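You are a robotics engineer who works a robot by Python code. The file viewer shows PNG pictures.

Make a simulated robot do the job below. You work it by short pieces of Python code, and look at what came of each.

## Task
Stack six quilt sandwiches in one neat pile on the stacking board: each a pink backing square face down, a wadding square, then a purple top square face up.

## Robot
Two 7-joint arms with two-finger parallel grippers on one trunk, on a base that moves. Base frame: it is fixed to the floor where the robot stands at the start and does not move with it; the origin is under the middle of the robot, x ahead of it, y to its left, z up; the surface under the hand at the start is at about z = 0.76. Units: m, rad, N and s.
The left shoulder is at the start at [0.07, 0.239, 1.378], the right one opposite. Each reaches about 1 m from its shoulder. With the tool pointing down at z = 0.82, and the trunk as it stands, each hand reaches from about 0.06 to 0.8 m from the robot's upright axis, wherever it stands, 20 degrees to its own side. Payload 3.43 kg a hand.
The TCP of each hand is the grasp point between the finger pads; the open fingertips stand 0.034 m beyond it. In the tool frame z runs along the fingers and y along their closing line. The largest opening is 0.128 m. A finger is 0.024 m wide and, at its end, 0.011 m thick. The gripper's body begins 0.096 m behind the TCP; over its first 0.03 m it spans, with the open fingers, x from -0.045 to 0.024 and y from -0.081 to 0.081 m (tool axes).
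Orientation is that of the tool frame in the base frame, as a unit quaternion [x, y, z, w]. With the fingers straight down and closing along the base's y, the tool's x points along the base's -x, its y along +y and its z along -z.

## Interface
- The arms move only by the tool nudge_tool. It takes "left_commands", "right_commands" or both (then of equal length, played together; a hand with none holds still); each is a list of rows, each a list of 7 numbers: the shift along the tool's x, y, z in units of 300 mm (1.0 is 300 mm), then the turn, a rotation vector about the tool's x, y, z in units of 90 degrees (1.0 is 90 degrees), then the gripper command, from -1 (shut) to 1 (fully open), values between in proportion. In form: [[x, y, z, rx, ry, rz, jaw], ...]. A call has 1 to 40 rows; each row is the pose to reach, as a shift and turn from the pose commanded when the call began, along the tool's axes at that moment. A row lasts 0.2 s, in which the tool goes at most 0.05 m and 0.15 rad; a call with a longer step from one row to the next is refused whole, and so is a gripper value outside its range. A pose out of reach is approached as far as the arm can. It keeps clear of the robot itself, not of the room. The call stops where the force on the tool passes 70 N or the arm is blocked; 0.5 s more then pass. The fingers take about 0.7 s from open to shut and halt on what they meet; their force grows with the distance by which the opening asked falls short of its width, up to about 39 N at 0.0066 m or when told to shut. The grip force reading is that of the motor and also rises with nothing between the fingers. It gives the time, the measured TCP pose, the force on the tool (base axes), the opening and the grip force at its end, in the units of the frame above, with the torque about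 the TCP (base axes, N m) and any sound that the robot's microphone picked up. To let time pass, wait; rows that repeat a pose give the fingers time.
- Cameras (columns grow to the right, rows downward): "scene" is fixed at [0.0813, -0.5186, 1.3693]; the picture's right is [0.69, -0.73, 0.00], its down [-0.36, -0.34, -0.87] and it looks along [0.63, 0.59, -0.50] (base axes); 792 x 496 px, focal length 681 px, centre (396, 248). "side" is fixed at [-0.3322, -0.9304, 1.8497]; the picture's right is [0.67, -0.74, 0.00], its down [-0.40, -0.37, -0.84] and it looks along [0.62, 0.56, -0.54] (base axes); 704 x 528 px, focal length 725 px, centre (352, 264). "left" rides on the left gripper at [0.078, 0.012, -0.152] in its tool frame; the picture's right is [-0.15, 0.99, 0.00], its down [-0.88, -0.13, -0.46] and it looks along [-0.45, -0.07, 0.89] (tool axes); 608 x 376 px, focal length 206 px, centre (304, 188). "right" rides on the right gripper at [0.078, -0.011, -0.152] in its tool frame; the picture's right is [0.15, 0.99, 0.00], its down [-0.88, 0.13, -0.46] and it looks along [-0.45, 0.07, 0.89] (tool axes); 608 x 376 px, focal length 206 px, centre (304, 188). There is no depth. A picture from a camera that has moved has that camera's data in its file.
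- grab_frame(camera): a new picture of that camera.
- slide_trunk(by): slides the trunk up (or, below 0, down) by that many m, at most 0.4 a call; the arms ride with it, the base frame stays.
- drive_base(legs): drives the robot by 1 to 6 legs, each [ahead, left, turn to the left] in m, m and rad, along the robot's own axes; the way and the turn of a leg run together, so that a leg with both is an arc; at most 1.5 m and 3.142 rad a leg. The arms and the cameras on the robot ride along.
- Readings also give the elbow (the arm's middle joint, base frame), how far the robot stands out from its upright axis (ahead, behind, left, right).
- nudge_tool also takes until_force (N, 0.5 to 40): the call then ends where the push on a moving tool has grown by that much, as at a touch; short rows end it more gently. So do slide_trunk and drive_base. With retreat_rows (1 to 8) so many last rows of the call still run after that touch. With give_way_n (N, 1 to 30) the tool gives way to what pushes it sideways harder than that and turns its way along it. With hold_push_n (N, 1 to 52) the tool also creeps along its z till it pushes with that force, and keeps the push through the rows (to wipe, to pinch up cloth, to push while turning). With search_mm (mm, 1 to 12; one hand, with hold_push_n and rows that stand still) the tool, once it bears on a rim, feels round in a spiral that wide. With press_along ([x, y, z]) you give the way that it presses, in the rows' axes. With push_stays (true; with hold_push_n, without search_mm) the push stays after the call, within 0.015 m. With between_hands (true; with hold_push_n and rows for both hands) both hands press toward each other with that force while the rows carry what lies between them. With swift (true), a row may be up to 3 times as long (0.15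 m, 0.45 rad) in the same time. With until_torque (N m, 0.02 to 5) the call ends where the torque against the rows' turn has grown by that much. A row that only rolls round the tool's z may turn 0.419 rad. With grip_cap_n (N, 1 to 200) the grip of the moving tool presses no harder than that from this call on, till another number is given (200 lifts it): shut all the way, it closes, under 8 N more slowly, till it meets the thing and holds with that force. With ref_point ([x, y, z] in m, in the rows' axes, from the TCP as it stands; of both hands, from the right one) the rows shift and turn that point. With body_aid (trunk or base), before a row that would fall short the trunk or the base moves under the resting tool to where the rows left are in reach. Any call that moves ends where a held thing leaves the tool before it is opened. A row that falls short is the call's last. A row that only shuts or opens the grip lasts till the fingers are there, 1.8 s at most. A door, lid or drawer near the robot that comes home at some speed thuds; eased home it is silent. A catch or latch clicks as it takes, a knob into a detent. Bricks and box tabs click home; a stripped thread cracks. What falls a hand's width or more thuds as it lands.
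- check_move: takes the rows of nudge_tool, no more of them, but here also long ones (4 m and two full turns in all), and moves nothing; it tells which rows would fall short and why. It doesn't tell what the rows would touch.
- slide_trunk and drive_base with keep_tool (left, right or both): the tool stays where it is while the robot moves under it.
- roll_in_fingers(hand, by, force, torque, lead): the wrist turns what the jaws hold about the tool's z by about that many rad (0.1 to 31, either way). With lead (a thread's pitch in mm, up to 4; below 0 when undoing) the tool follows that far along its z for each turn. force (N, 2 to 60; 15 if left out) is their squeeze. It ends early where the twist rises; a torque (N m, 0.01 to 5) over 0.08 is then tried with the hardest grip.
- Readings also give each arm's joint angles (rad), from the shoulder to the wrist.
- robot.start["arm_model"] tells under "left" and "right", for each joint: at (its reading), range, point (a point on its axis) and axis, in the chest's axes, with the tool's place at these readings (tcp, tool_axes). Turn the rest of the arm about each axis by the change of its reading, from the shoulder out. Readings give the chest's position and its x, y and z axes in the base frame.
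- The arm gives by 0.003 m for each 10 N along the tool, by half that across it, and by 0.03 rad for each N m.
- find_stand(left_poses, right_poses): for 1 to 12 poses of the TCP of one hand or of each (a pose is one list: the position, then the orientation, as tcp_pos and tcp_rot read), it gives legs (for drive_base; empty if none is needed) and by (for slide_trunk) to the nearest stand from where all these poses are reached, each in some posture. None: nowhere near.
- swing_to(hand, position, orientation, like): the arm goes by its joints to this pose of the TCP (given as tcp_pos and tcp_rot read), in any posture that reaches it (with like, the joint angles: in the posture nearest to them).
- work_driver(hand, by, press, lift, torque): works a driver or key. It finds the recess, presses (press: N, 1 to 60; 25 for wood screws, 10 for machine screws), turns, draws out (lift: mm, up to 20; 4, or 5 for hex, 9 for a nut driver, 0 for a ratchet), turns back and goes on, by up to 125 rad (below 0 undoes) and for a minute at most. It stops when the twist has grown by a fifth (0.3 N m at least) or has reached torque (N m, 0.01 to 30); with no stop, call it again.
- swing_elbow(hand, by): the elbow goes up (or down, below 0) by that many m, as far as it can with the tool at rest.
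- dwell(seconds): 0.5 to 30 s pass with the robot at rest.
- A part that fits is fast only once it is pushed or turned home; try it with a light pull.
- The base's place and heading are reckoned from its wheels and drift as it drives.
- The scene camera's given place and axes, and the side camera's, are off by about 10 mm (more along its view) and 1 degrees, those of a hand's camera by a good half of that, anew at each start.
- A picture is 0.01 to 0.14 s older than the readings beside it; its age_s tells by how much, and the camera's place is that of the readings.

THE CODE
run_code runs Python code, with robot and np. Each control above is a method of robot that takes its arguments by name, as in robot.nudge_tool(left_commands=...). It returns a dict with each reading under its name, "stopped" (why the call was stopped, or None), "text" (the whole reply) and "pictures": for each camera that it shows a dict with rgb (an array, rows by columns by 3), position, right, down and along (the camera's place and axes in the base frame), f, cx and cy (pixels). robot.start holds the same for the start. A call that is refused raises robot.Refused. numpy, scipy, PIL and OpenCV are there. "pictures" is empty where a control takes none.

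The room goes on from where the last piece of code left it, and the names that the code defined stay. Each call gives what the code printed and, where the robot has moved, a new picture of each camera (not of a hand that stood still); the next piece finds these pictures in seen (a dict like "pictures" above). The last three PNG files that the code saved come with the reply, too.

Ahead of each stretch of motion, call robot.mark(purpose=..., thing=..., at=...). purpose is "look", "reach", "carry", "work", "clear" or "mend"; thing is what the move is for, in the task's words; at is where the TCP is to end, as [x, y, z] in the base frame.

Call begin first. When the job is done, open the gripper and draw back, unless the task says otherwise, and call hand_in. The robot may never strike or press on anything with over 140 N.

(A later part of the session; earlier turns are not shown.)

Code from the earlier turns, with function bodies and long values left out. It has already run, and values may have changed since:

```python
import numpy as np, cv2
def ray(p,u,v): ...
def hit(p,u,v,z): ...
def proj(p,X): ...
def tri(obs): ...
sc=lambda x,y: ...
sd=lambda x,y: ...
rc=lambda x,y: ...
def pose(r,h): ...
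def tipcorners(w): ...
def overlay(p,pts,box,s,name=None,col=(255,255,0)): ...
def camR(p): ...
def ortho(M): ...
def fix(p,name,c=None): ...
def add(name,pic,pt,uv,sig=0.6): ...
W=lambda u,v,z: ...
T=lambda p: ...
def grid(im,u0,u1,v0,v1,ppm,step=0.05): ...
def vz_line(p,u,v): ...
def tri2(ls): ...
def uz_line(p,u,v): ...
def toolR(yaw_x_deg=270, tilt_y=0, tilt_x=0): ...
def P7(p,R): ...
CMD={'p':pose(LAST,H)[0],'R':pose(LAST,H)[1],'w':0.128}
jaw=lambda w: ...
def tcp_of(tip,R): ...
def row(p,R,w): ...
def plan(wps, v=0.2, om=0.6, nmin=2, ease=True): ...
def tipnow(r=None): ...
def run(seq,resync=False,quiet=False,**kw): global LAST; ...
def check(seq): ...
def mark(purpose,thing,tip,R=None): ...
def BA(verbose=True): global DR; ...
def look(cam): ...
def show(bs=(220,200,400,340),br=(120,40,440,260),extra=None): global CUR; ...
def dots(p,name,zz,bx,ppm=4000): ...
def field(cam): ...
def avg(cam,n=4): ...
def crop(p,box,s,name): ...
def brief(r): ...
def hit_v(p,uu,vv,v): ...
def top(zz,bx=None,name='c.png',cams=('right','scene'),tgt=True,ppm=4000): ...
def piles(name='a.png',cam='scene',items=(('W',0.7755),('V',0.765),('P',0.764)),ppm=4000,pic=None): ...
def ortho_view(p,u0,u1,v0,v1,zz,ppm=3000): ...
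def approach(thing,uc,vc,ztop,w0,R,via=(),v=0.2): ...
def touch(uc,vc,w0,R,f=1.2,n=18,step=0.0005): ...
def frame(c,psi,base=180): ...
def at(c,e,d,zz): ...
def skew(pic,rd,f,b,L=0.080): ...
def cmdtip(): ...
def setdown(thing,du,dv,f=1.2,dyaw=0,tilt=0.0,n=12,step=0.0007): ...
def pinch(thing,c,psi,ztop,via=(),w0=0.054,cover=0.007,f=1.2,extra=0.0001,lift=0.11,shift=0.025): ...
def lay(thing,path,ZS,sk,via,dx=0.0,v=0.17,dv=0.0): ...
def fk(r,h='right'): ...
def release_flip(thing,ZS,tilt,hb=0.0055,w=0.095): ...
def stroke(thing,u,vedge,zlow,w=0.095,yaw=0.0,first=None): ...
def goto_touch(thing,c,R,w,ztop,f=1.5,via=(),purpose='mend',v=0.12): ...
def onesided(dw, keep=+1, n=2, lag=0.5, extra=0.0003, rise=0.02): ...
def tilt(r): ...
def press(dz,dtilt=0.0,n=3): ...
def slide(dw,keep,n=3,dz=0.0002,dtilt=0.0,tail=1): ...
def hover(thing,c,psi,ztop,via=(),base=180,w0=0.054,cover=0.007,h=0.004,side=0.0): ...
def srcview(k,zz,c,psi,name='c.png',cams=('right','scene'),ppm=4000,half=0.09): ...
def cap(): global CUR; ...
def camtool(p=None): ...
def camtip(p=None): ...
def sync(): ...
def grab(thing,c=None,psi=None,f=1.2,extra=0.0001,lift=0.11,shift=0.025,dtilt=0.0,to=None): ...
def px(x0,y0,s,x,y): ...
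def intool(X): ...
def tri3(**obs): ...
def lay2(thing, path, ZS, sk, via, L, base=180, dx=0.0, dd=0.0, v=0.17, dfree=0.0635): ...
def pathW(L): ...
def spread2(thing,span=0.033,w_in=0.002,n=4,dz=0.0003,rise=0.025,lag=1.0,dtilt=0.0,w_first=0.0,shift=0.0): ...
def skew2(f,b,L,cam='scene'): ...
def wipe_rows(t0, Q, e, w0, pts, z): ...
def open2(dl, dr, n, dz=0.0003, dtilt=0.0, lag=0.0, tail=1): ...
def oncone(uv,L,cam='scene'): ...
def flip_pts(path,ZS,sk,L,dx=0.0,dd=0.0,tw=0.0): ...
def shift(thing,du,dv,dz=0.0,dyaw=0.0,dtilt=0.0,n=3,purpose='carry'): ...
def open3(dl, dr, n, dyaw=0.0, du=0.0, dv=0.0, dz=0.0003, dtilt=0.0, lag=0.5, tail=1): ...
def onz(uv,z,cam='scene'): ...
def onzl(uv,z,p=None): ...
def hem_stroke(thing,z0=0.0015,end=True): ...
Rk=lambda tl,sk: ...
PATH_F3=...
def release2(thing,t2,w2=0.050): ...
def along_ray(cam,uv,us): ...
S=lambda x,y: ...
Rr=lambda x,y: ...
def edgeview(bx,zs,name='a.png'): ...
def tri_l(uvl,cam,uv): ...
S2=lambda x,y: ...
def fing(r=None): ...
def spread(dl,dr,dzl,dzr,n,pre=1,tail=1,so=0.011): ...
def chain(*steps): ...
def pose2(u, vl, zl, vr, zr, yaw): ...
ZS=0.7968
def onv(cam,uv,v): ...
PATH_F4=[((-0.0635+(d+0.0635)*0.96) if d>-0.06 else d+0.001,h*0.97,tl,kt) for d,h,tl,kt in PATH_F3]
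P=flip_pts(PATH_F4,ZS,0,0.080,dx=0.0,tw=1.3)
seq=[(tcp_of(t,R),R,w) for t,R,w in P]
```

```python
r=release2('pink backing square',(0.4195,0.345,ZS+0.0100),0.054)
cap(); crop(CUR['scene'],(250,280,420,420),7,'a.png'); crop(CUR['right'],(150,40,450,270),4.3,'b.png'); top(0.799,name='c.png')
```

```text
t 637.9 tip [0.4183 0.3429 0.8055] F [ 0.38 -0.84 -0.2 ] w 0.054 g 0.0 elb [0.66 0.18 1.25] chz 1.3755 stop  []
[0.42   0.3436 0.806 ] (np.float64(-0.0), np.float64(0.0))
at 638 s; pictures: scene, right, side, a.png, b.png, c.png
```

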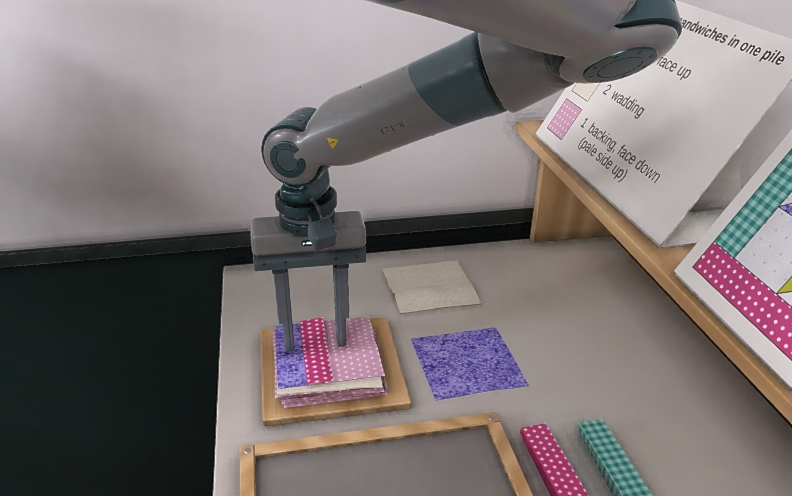

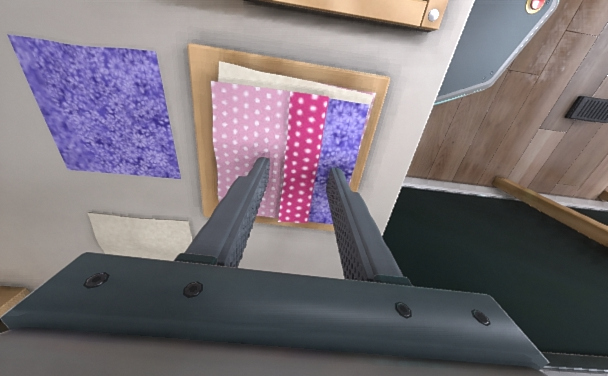

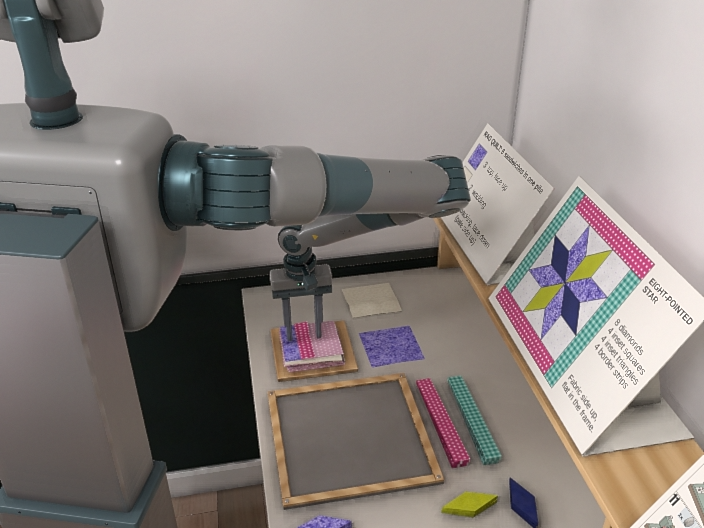

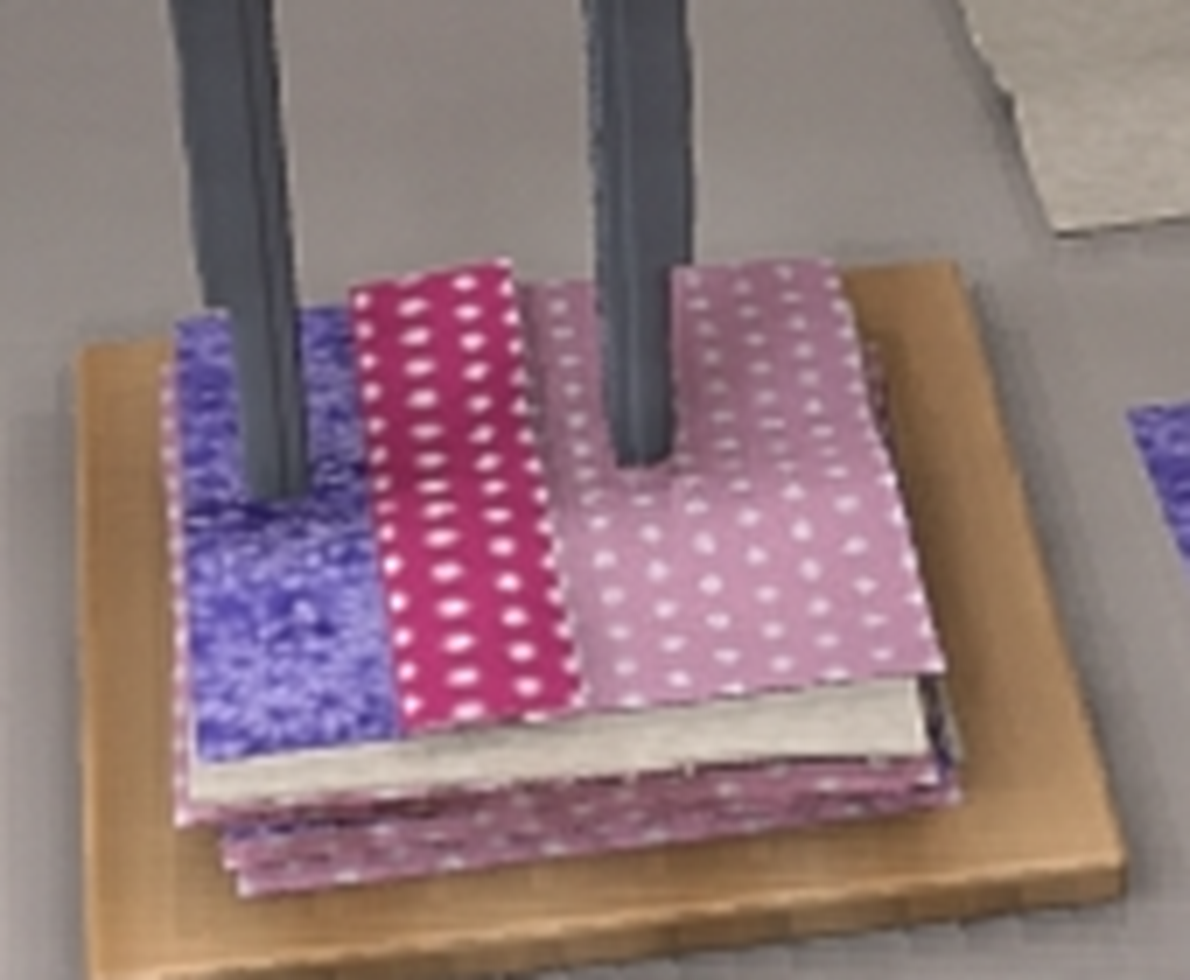

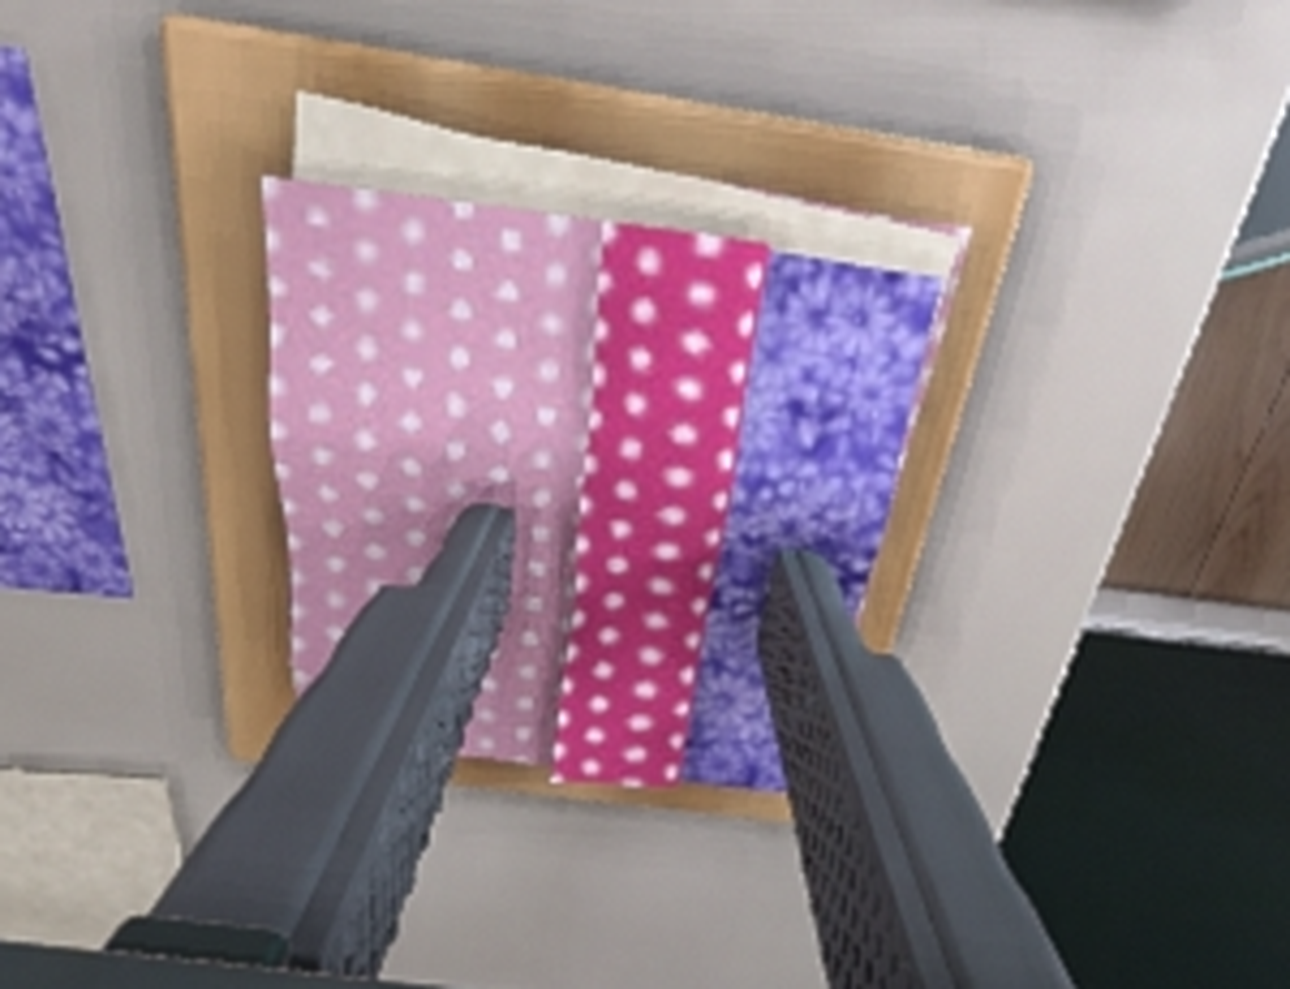

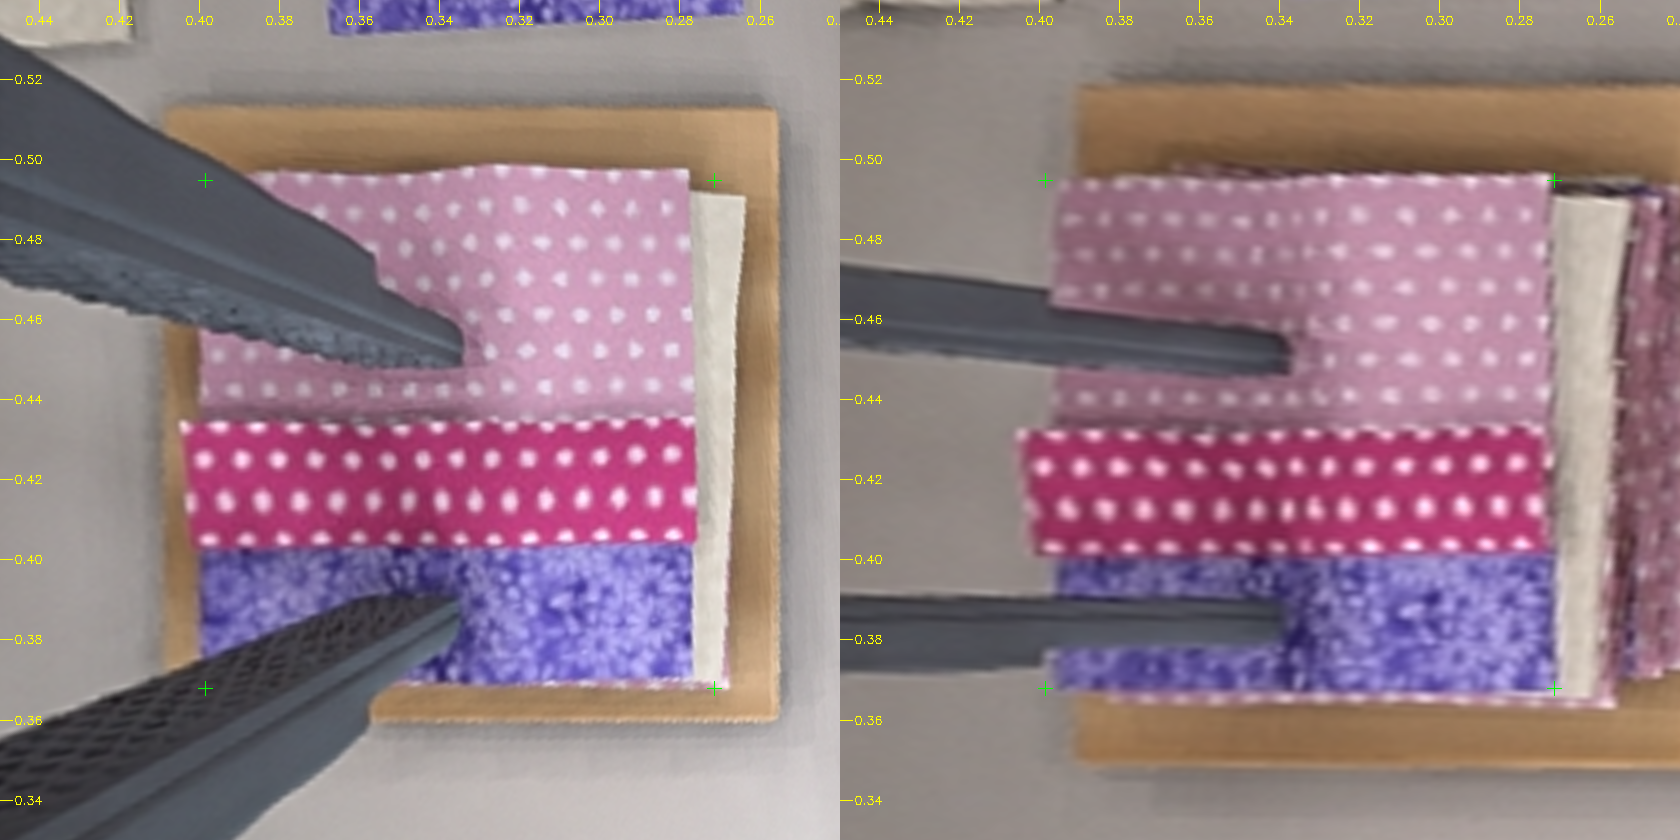

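```python
sync(); t0=cmdtip(); Q=toolR(270+0.3,tilt_x=-0.6); w=0.034; c=np.array([0.4205,0.352])
mark('work','pink backing square',(c[0],c[1],ZS+0.002),Q)
pts=[((t0[0],t0[1]+0.002,t0[2]+0.003),0.048),((c[0],c[1]-0.002,t0[2]+0.003),0.038),((c[0],c[1],t0[2]+0.001),w),((c[0],c[1],ZS+0.006),w),((c[0],c[1],ZS+0.004),w),((c[0],c[1],ZS+0.0025),w),((c[0],c[1],ZS+0.002),w)]
r=run([(tcp_of(np.array(t),Q),Q,ww) for t,ww in pts]); fing()
cap(); crop(CUR['scene'],(270,300,380,400),10,'a.png'); crop(CUR['right'],(220,80,380,240),7,'b.png'); top(0.799,name='c.png')
```

```text
t 639.5 tip [0.418  0.3524 0.7971] F [ 0.24 -0.32  1.3 ] w 0.0339 g 0.0 elb [0.66 0.18 1.24] chz 1.3755 stop  []
+y [0.3976 0.3536 0.799 ] -y [0.4425 0.3536 0.7985] tilt (np.float64(-0.67), np.float64(-0.05)) F [ 0.32 -0.22 -1.3 ] M [0.012 0.016 0.01 ]
at 640 s; pictures: scene, right, side, a.png, b.png, c.png
```

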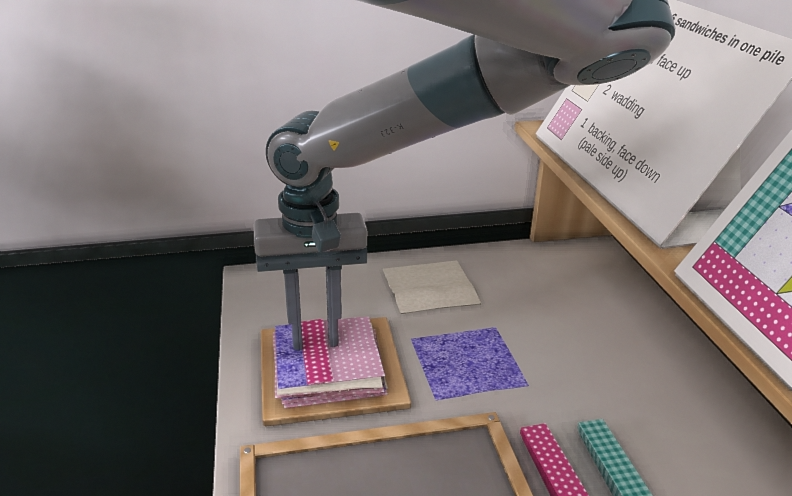

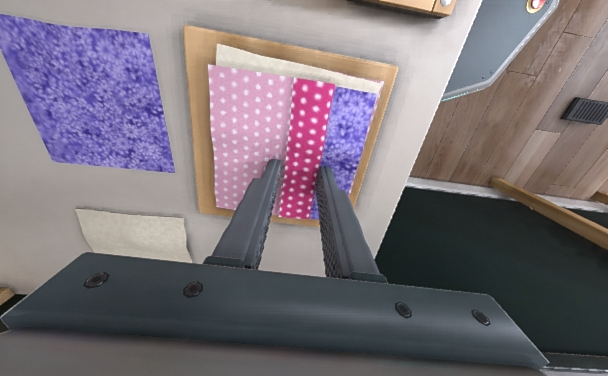

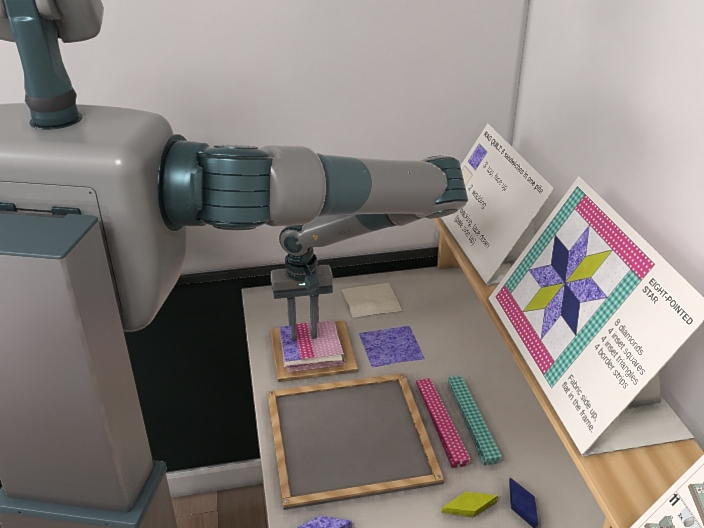

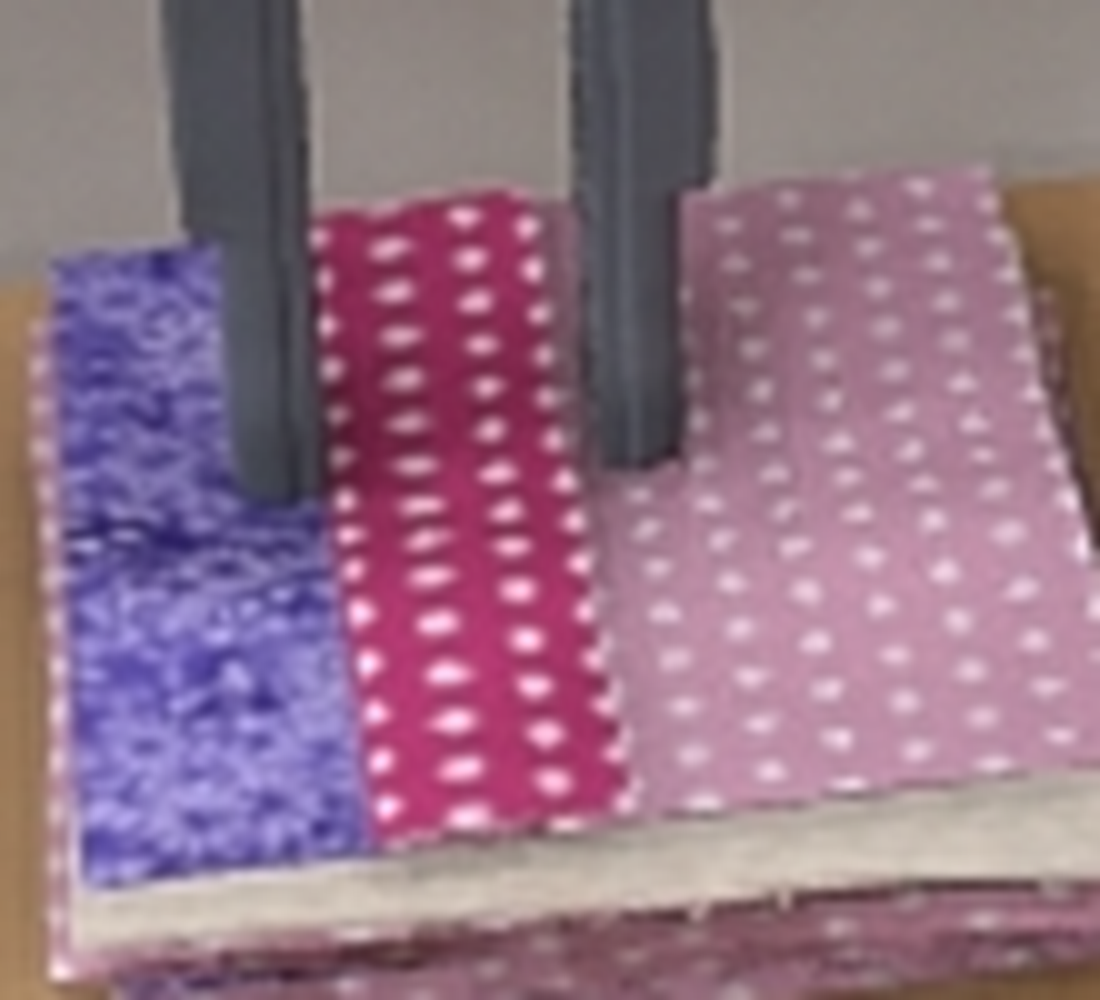

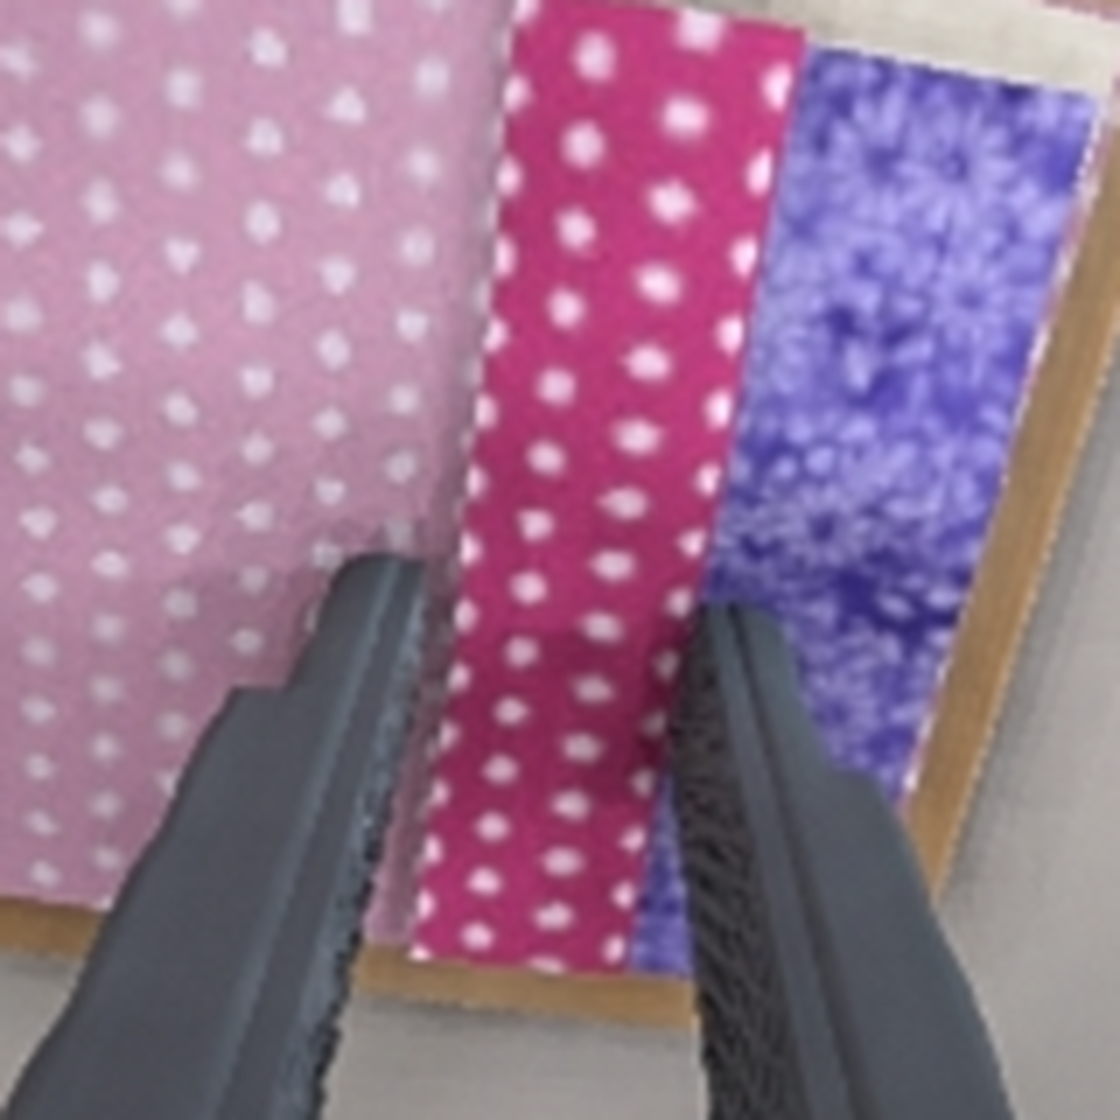

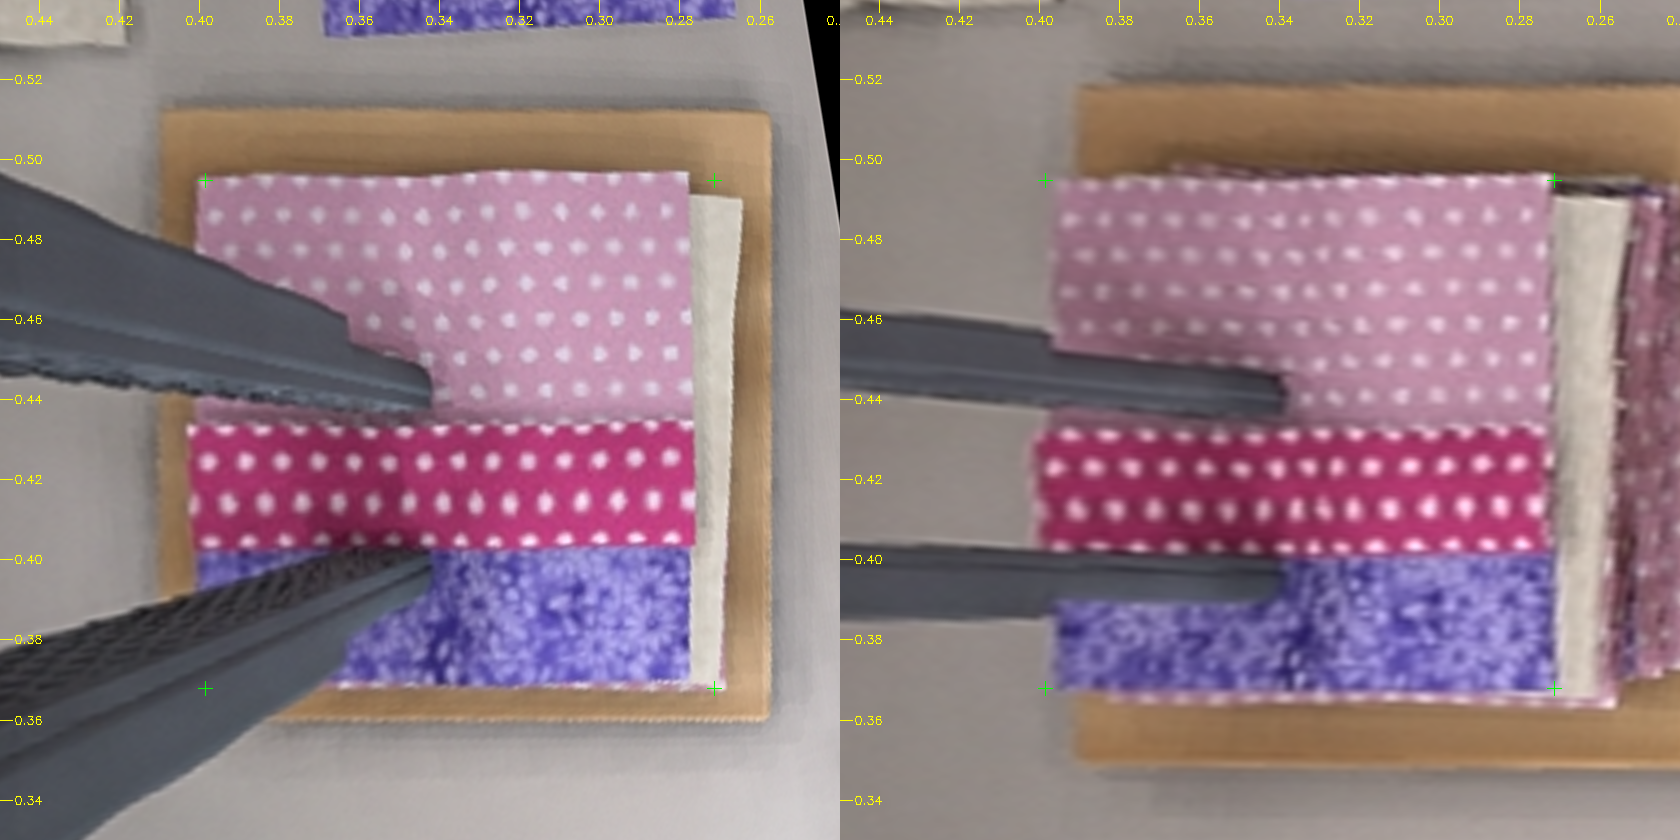

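```python
t0=cmdtip(); Q=CMD['R']
r=run([(tcp_of(t0+[0.0005,0,dz],Q),Q,0.034) for dz in (-0.0008,-0.0013,-0.0014)]); fing()
cap(); crop(CUR['scene'],(270,300,380,400),10,'a.png'); crop(CUR['right'],(220,80,380,240),7,'b.png')
```

```text
t 640.4 tip [0.4184 0.3523 0.7966] F [-1.1 -1.2  2.2] w 0.0341 g 0.0 elb [0.66 0.18 1.25] chz 1.3755 stop  []
+y [0.3975 0.3527 0.7992] -y [0.4426 0.3528 0.7987] tilt (np.float64(-0.67), np.float64(-0.05)) F [ 1.2   1.13 -2.19] M [-0.04 -0.02  0.02]
at 640 s; pictures: scene, side, a.png, b.png
```

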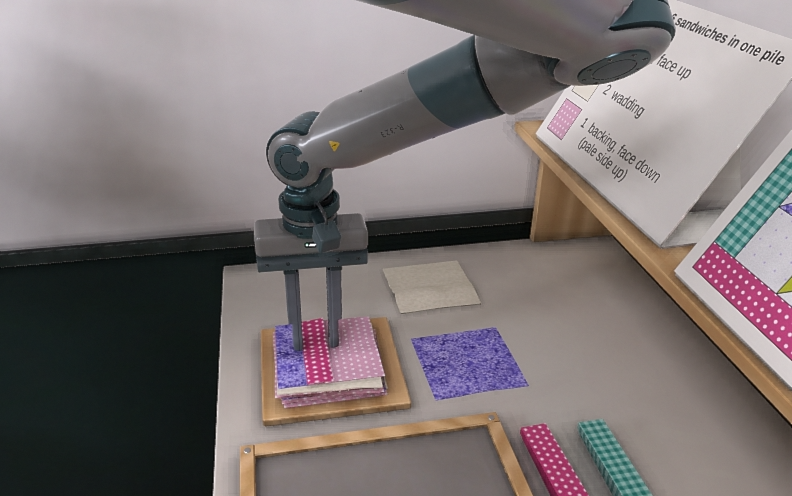

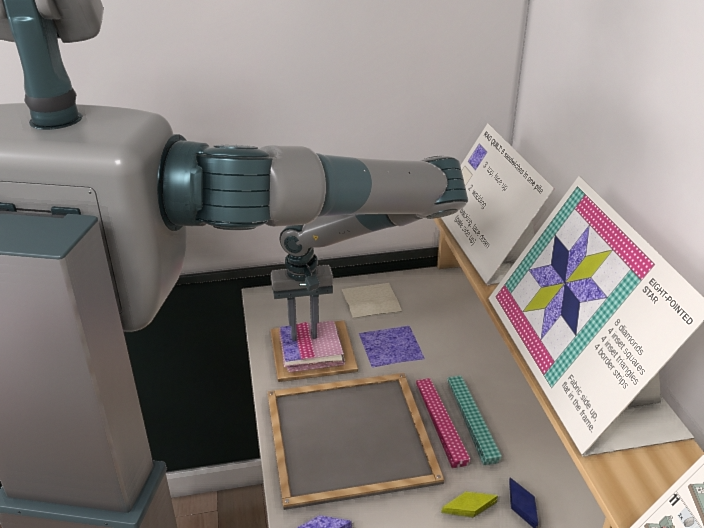

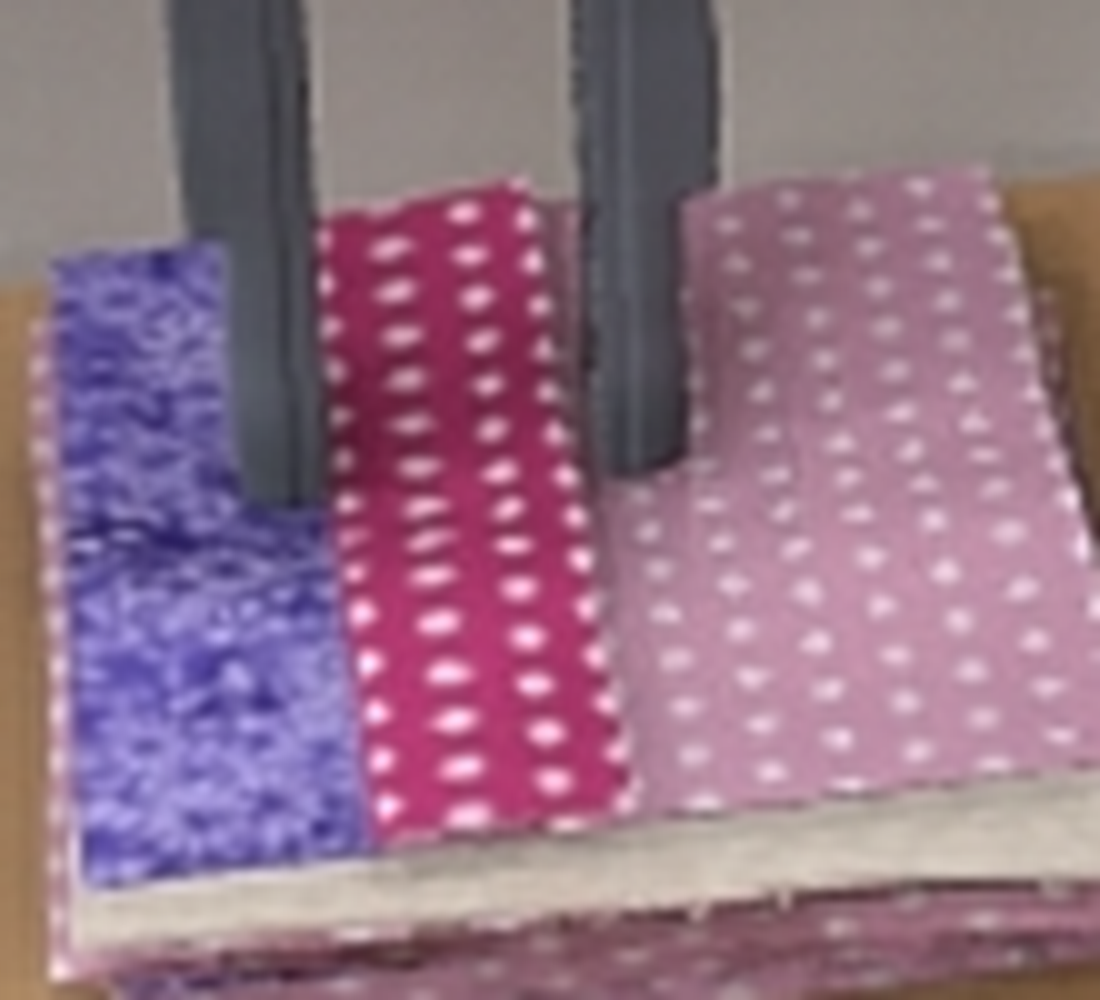

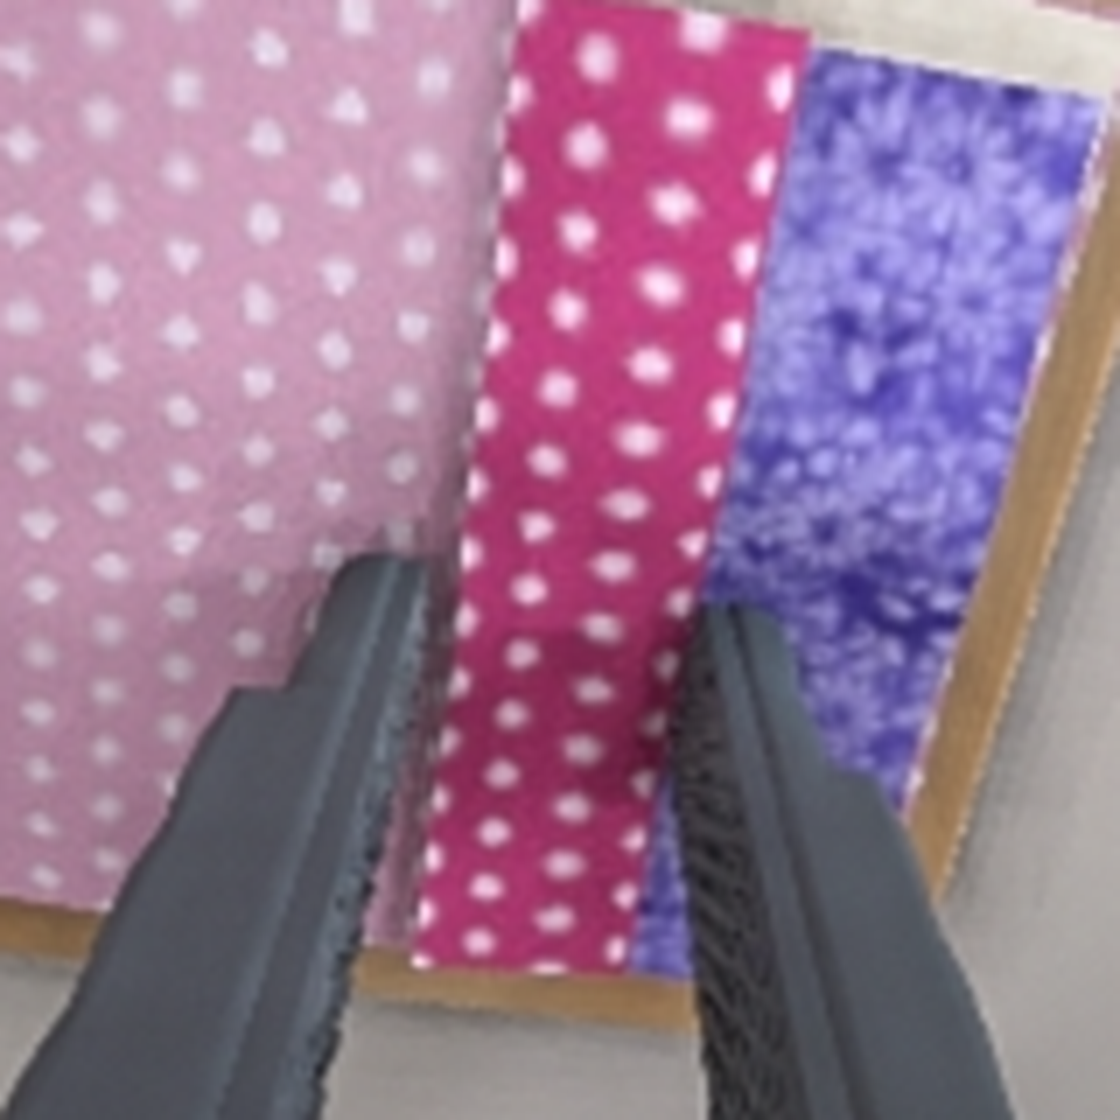

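```python
T0=cmdtip().copy(); r=hem_stroke('pink backing square',z0=0.0019,end=False); fing()
cap(); crop(CUR['scene'],(270,300,380,400),10,'a.png'); crop(CUR['right'],(200,60,400,240),6,'b.png')
```

```text
t 641.9 tip [0.412  0.3544 0.8003] F [-0.2  0.1 -0.2] w 0.0261 g 0.0 elb [0.65 0.19 1.24] chz 1.3754 stop  []
+y [0.3944 0.352  0.8011] -y [0.4315 0.3521 0.8007] tilt (np.float64(-0.56), np.float64(-0.1)) F [-0.1  0.2  0.2] M [ 0.008 -0.006 -0.   ]
at 642 s; pictures: scene, right, side, a.png, b.png
```

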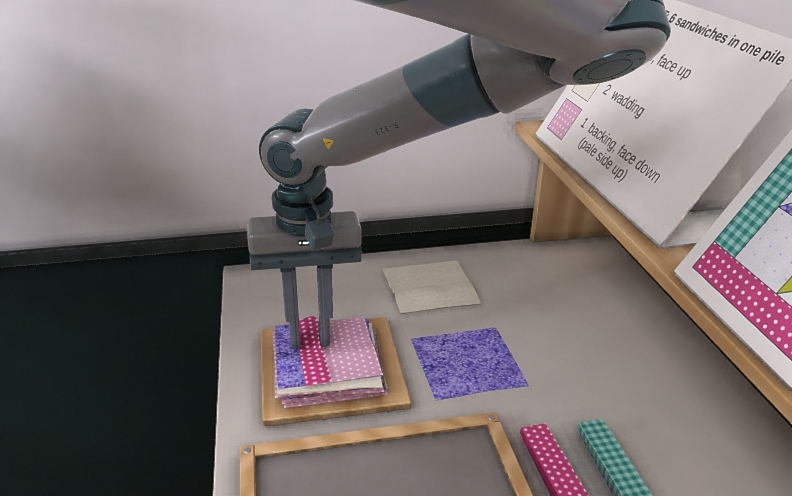

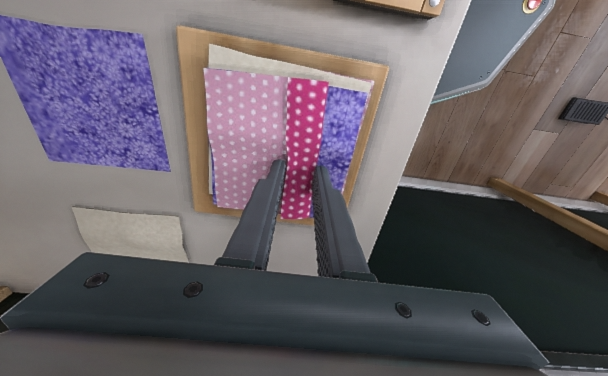

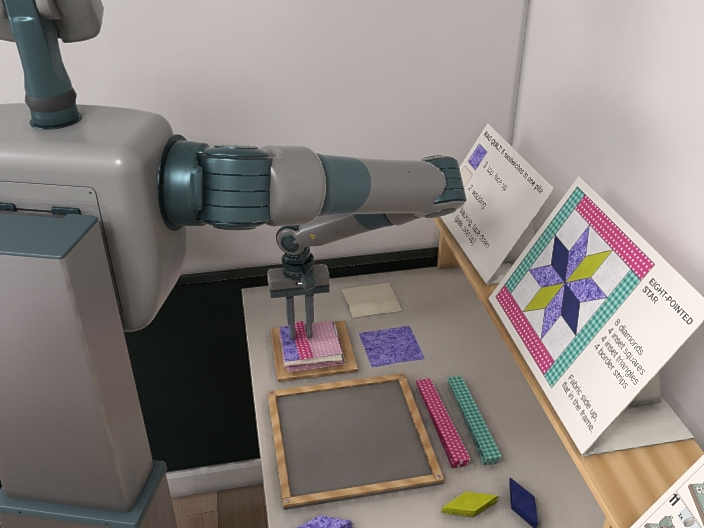

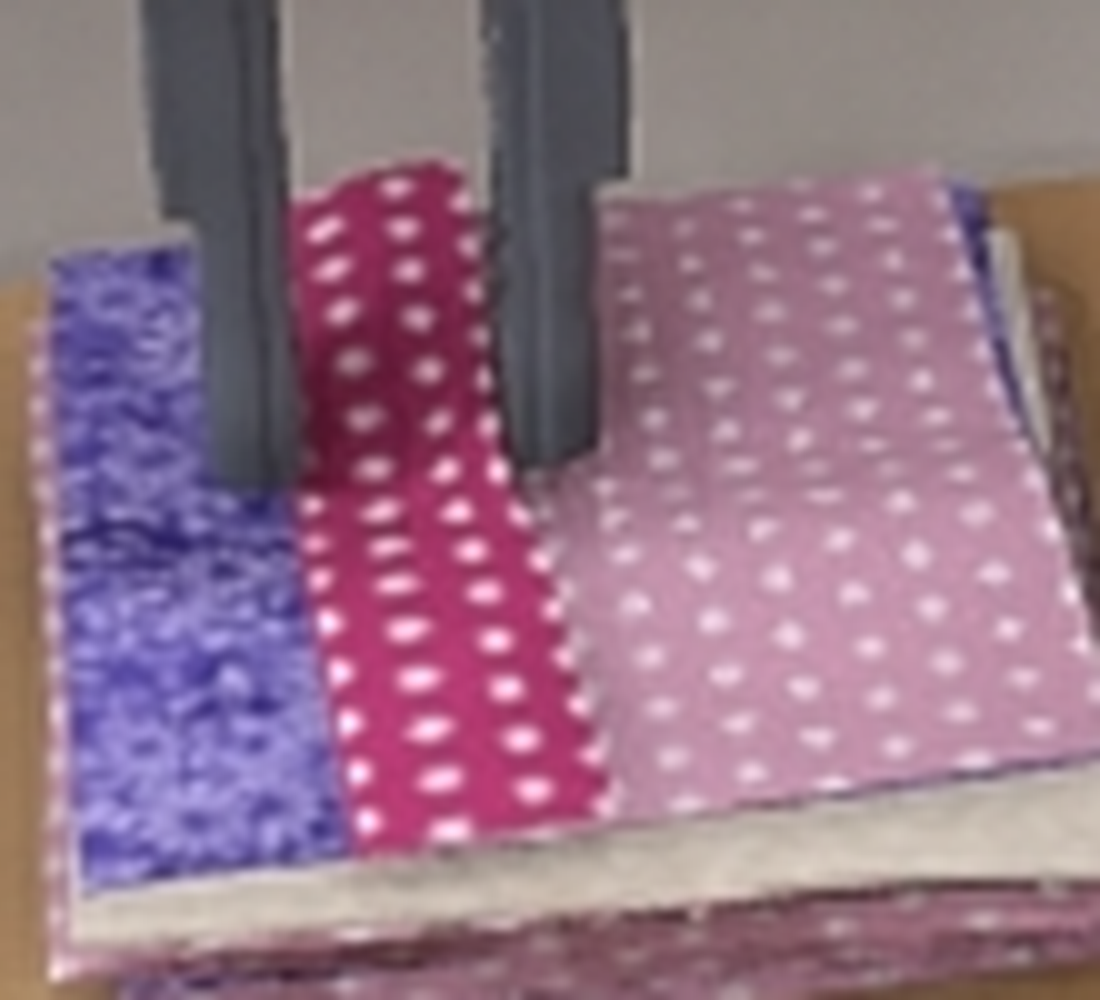

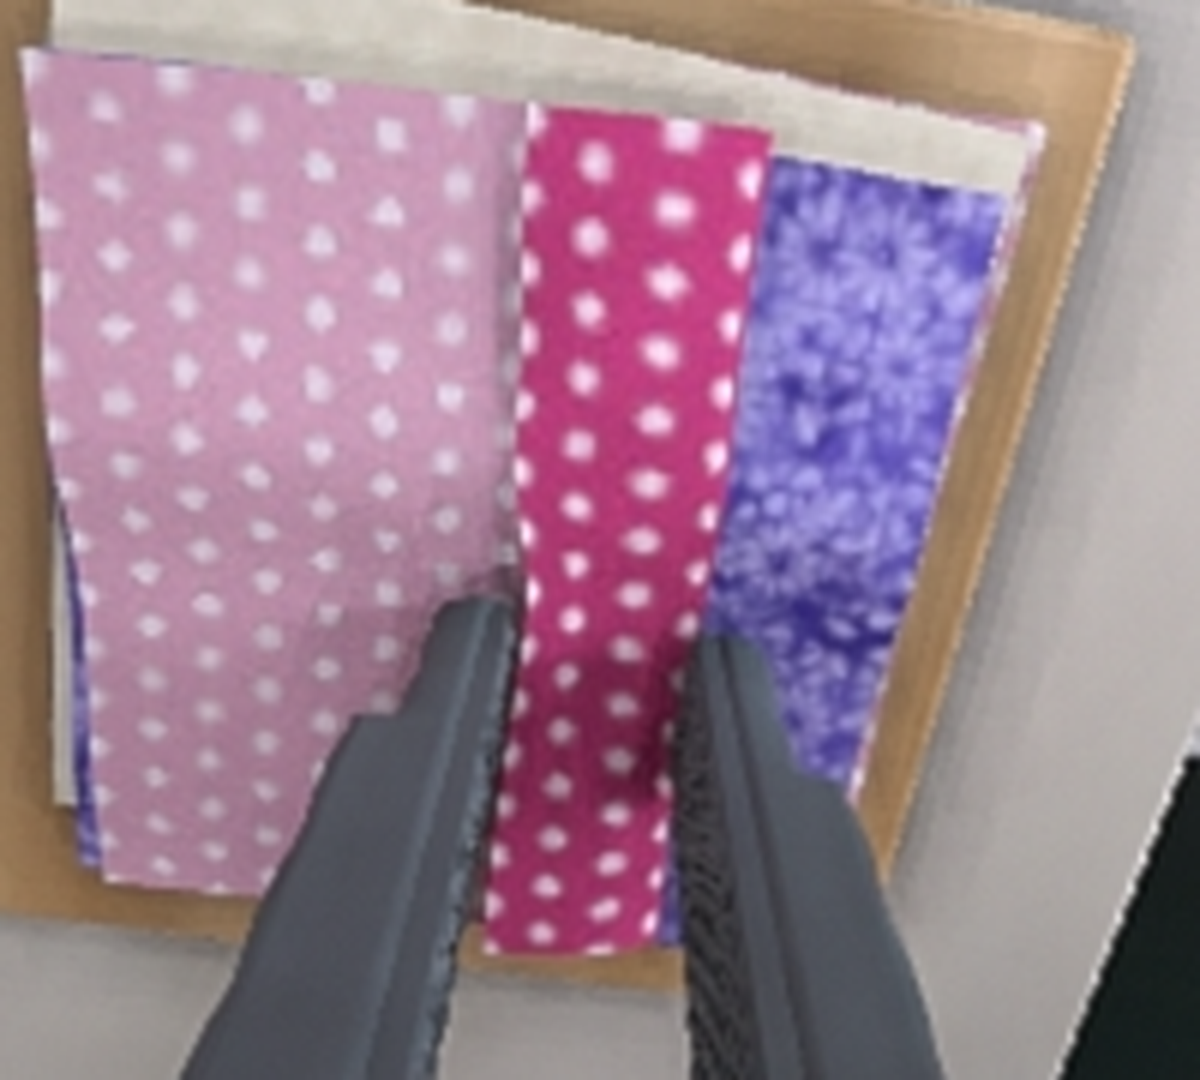

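```python
t0=cmdtip(); Q=CMD['R']; e=T(Q[:,1])[:2]; e=e/np.linalg.norm(e)
seq=[(tcp_of(at(t0,e,d,t0[2]+z),Q),Q,0.026) for d,z in((0.004,0.0055),(0.011,0.011),(0.022,0.0145),(0.035,0.0145),(0.045,0.009))]
mark('work','pink backing square',T(seq[-1][0]+0.034*Q[:,2]),Q); r=run(seq); fing()
cap(); crop(CUR['scene'],(250,280,420,420),7,'a.png'); crop(CUR['right'],(130,40,430,270),4.3,'b.png'); top(0.799,name='c.png')
```

```text
t 643.4 tip [0.3664 0.3529 0.81  ] F [ 0.46 -0.78  0.3 ] w 0.0263 g 0.1 elb [0.64 0.21 1.24] chz 1.3752 stop  []
+y [0.3487 0.3528 0.8113] -y [0.386  0.3529 0.811 ] tilt (np.float64(-0.56), np.float64(-0.1)) F [ 0.78 -0.46 -0.3 ] M [0.006 0.008 0.01 ]
at 643 s; pictures: scene, right, side, a.png, b.png, c.png
```

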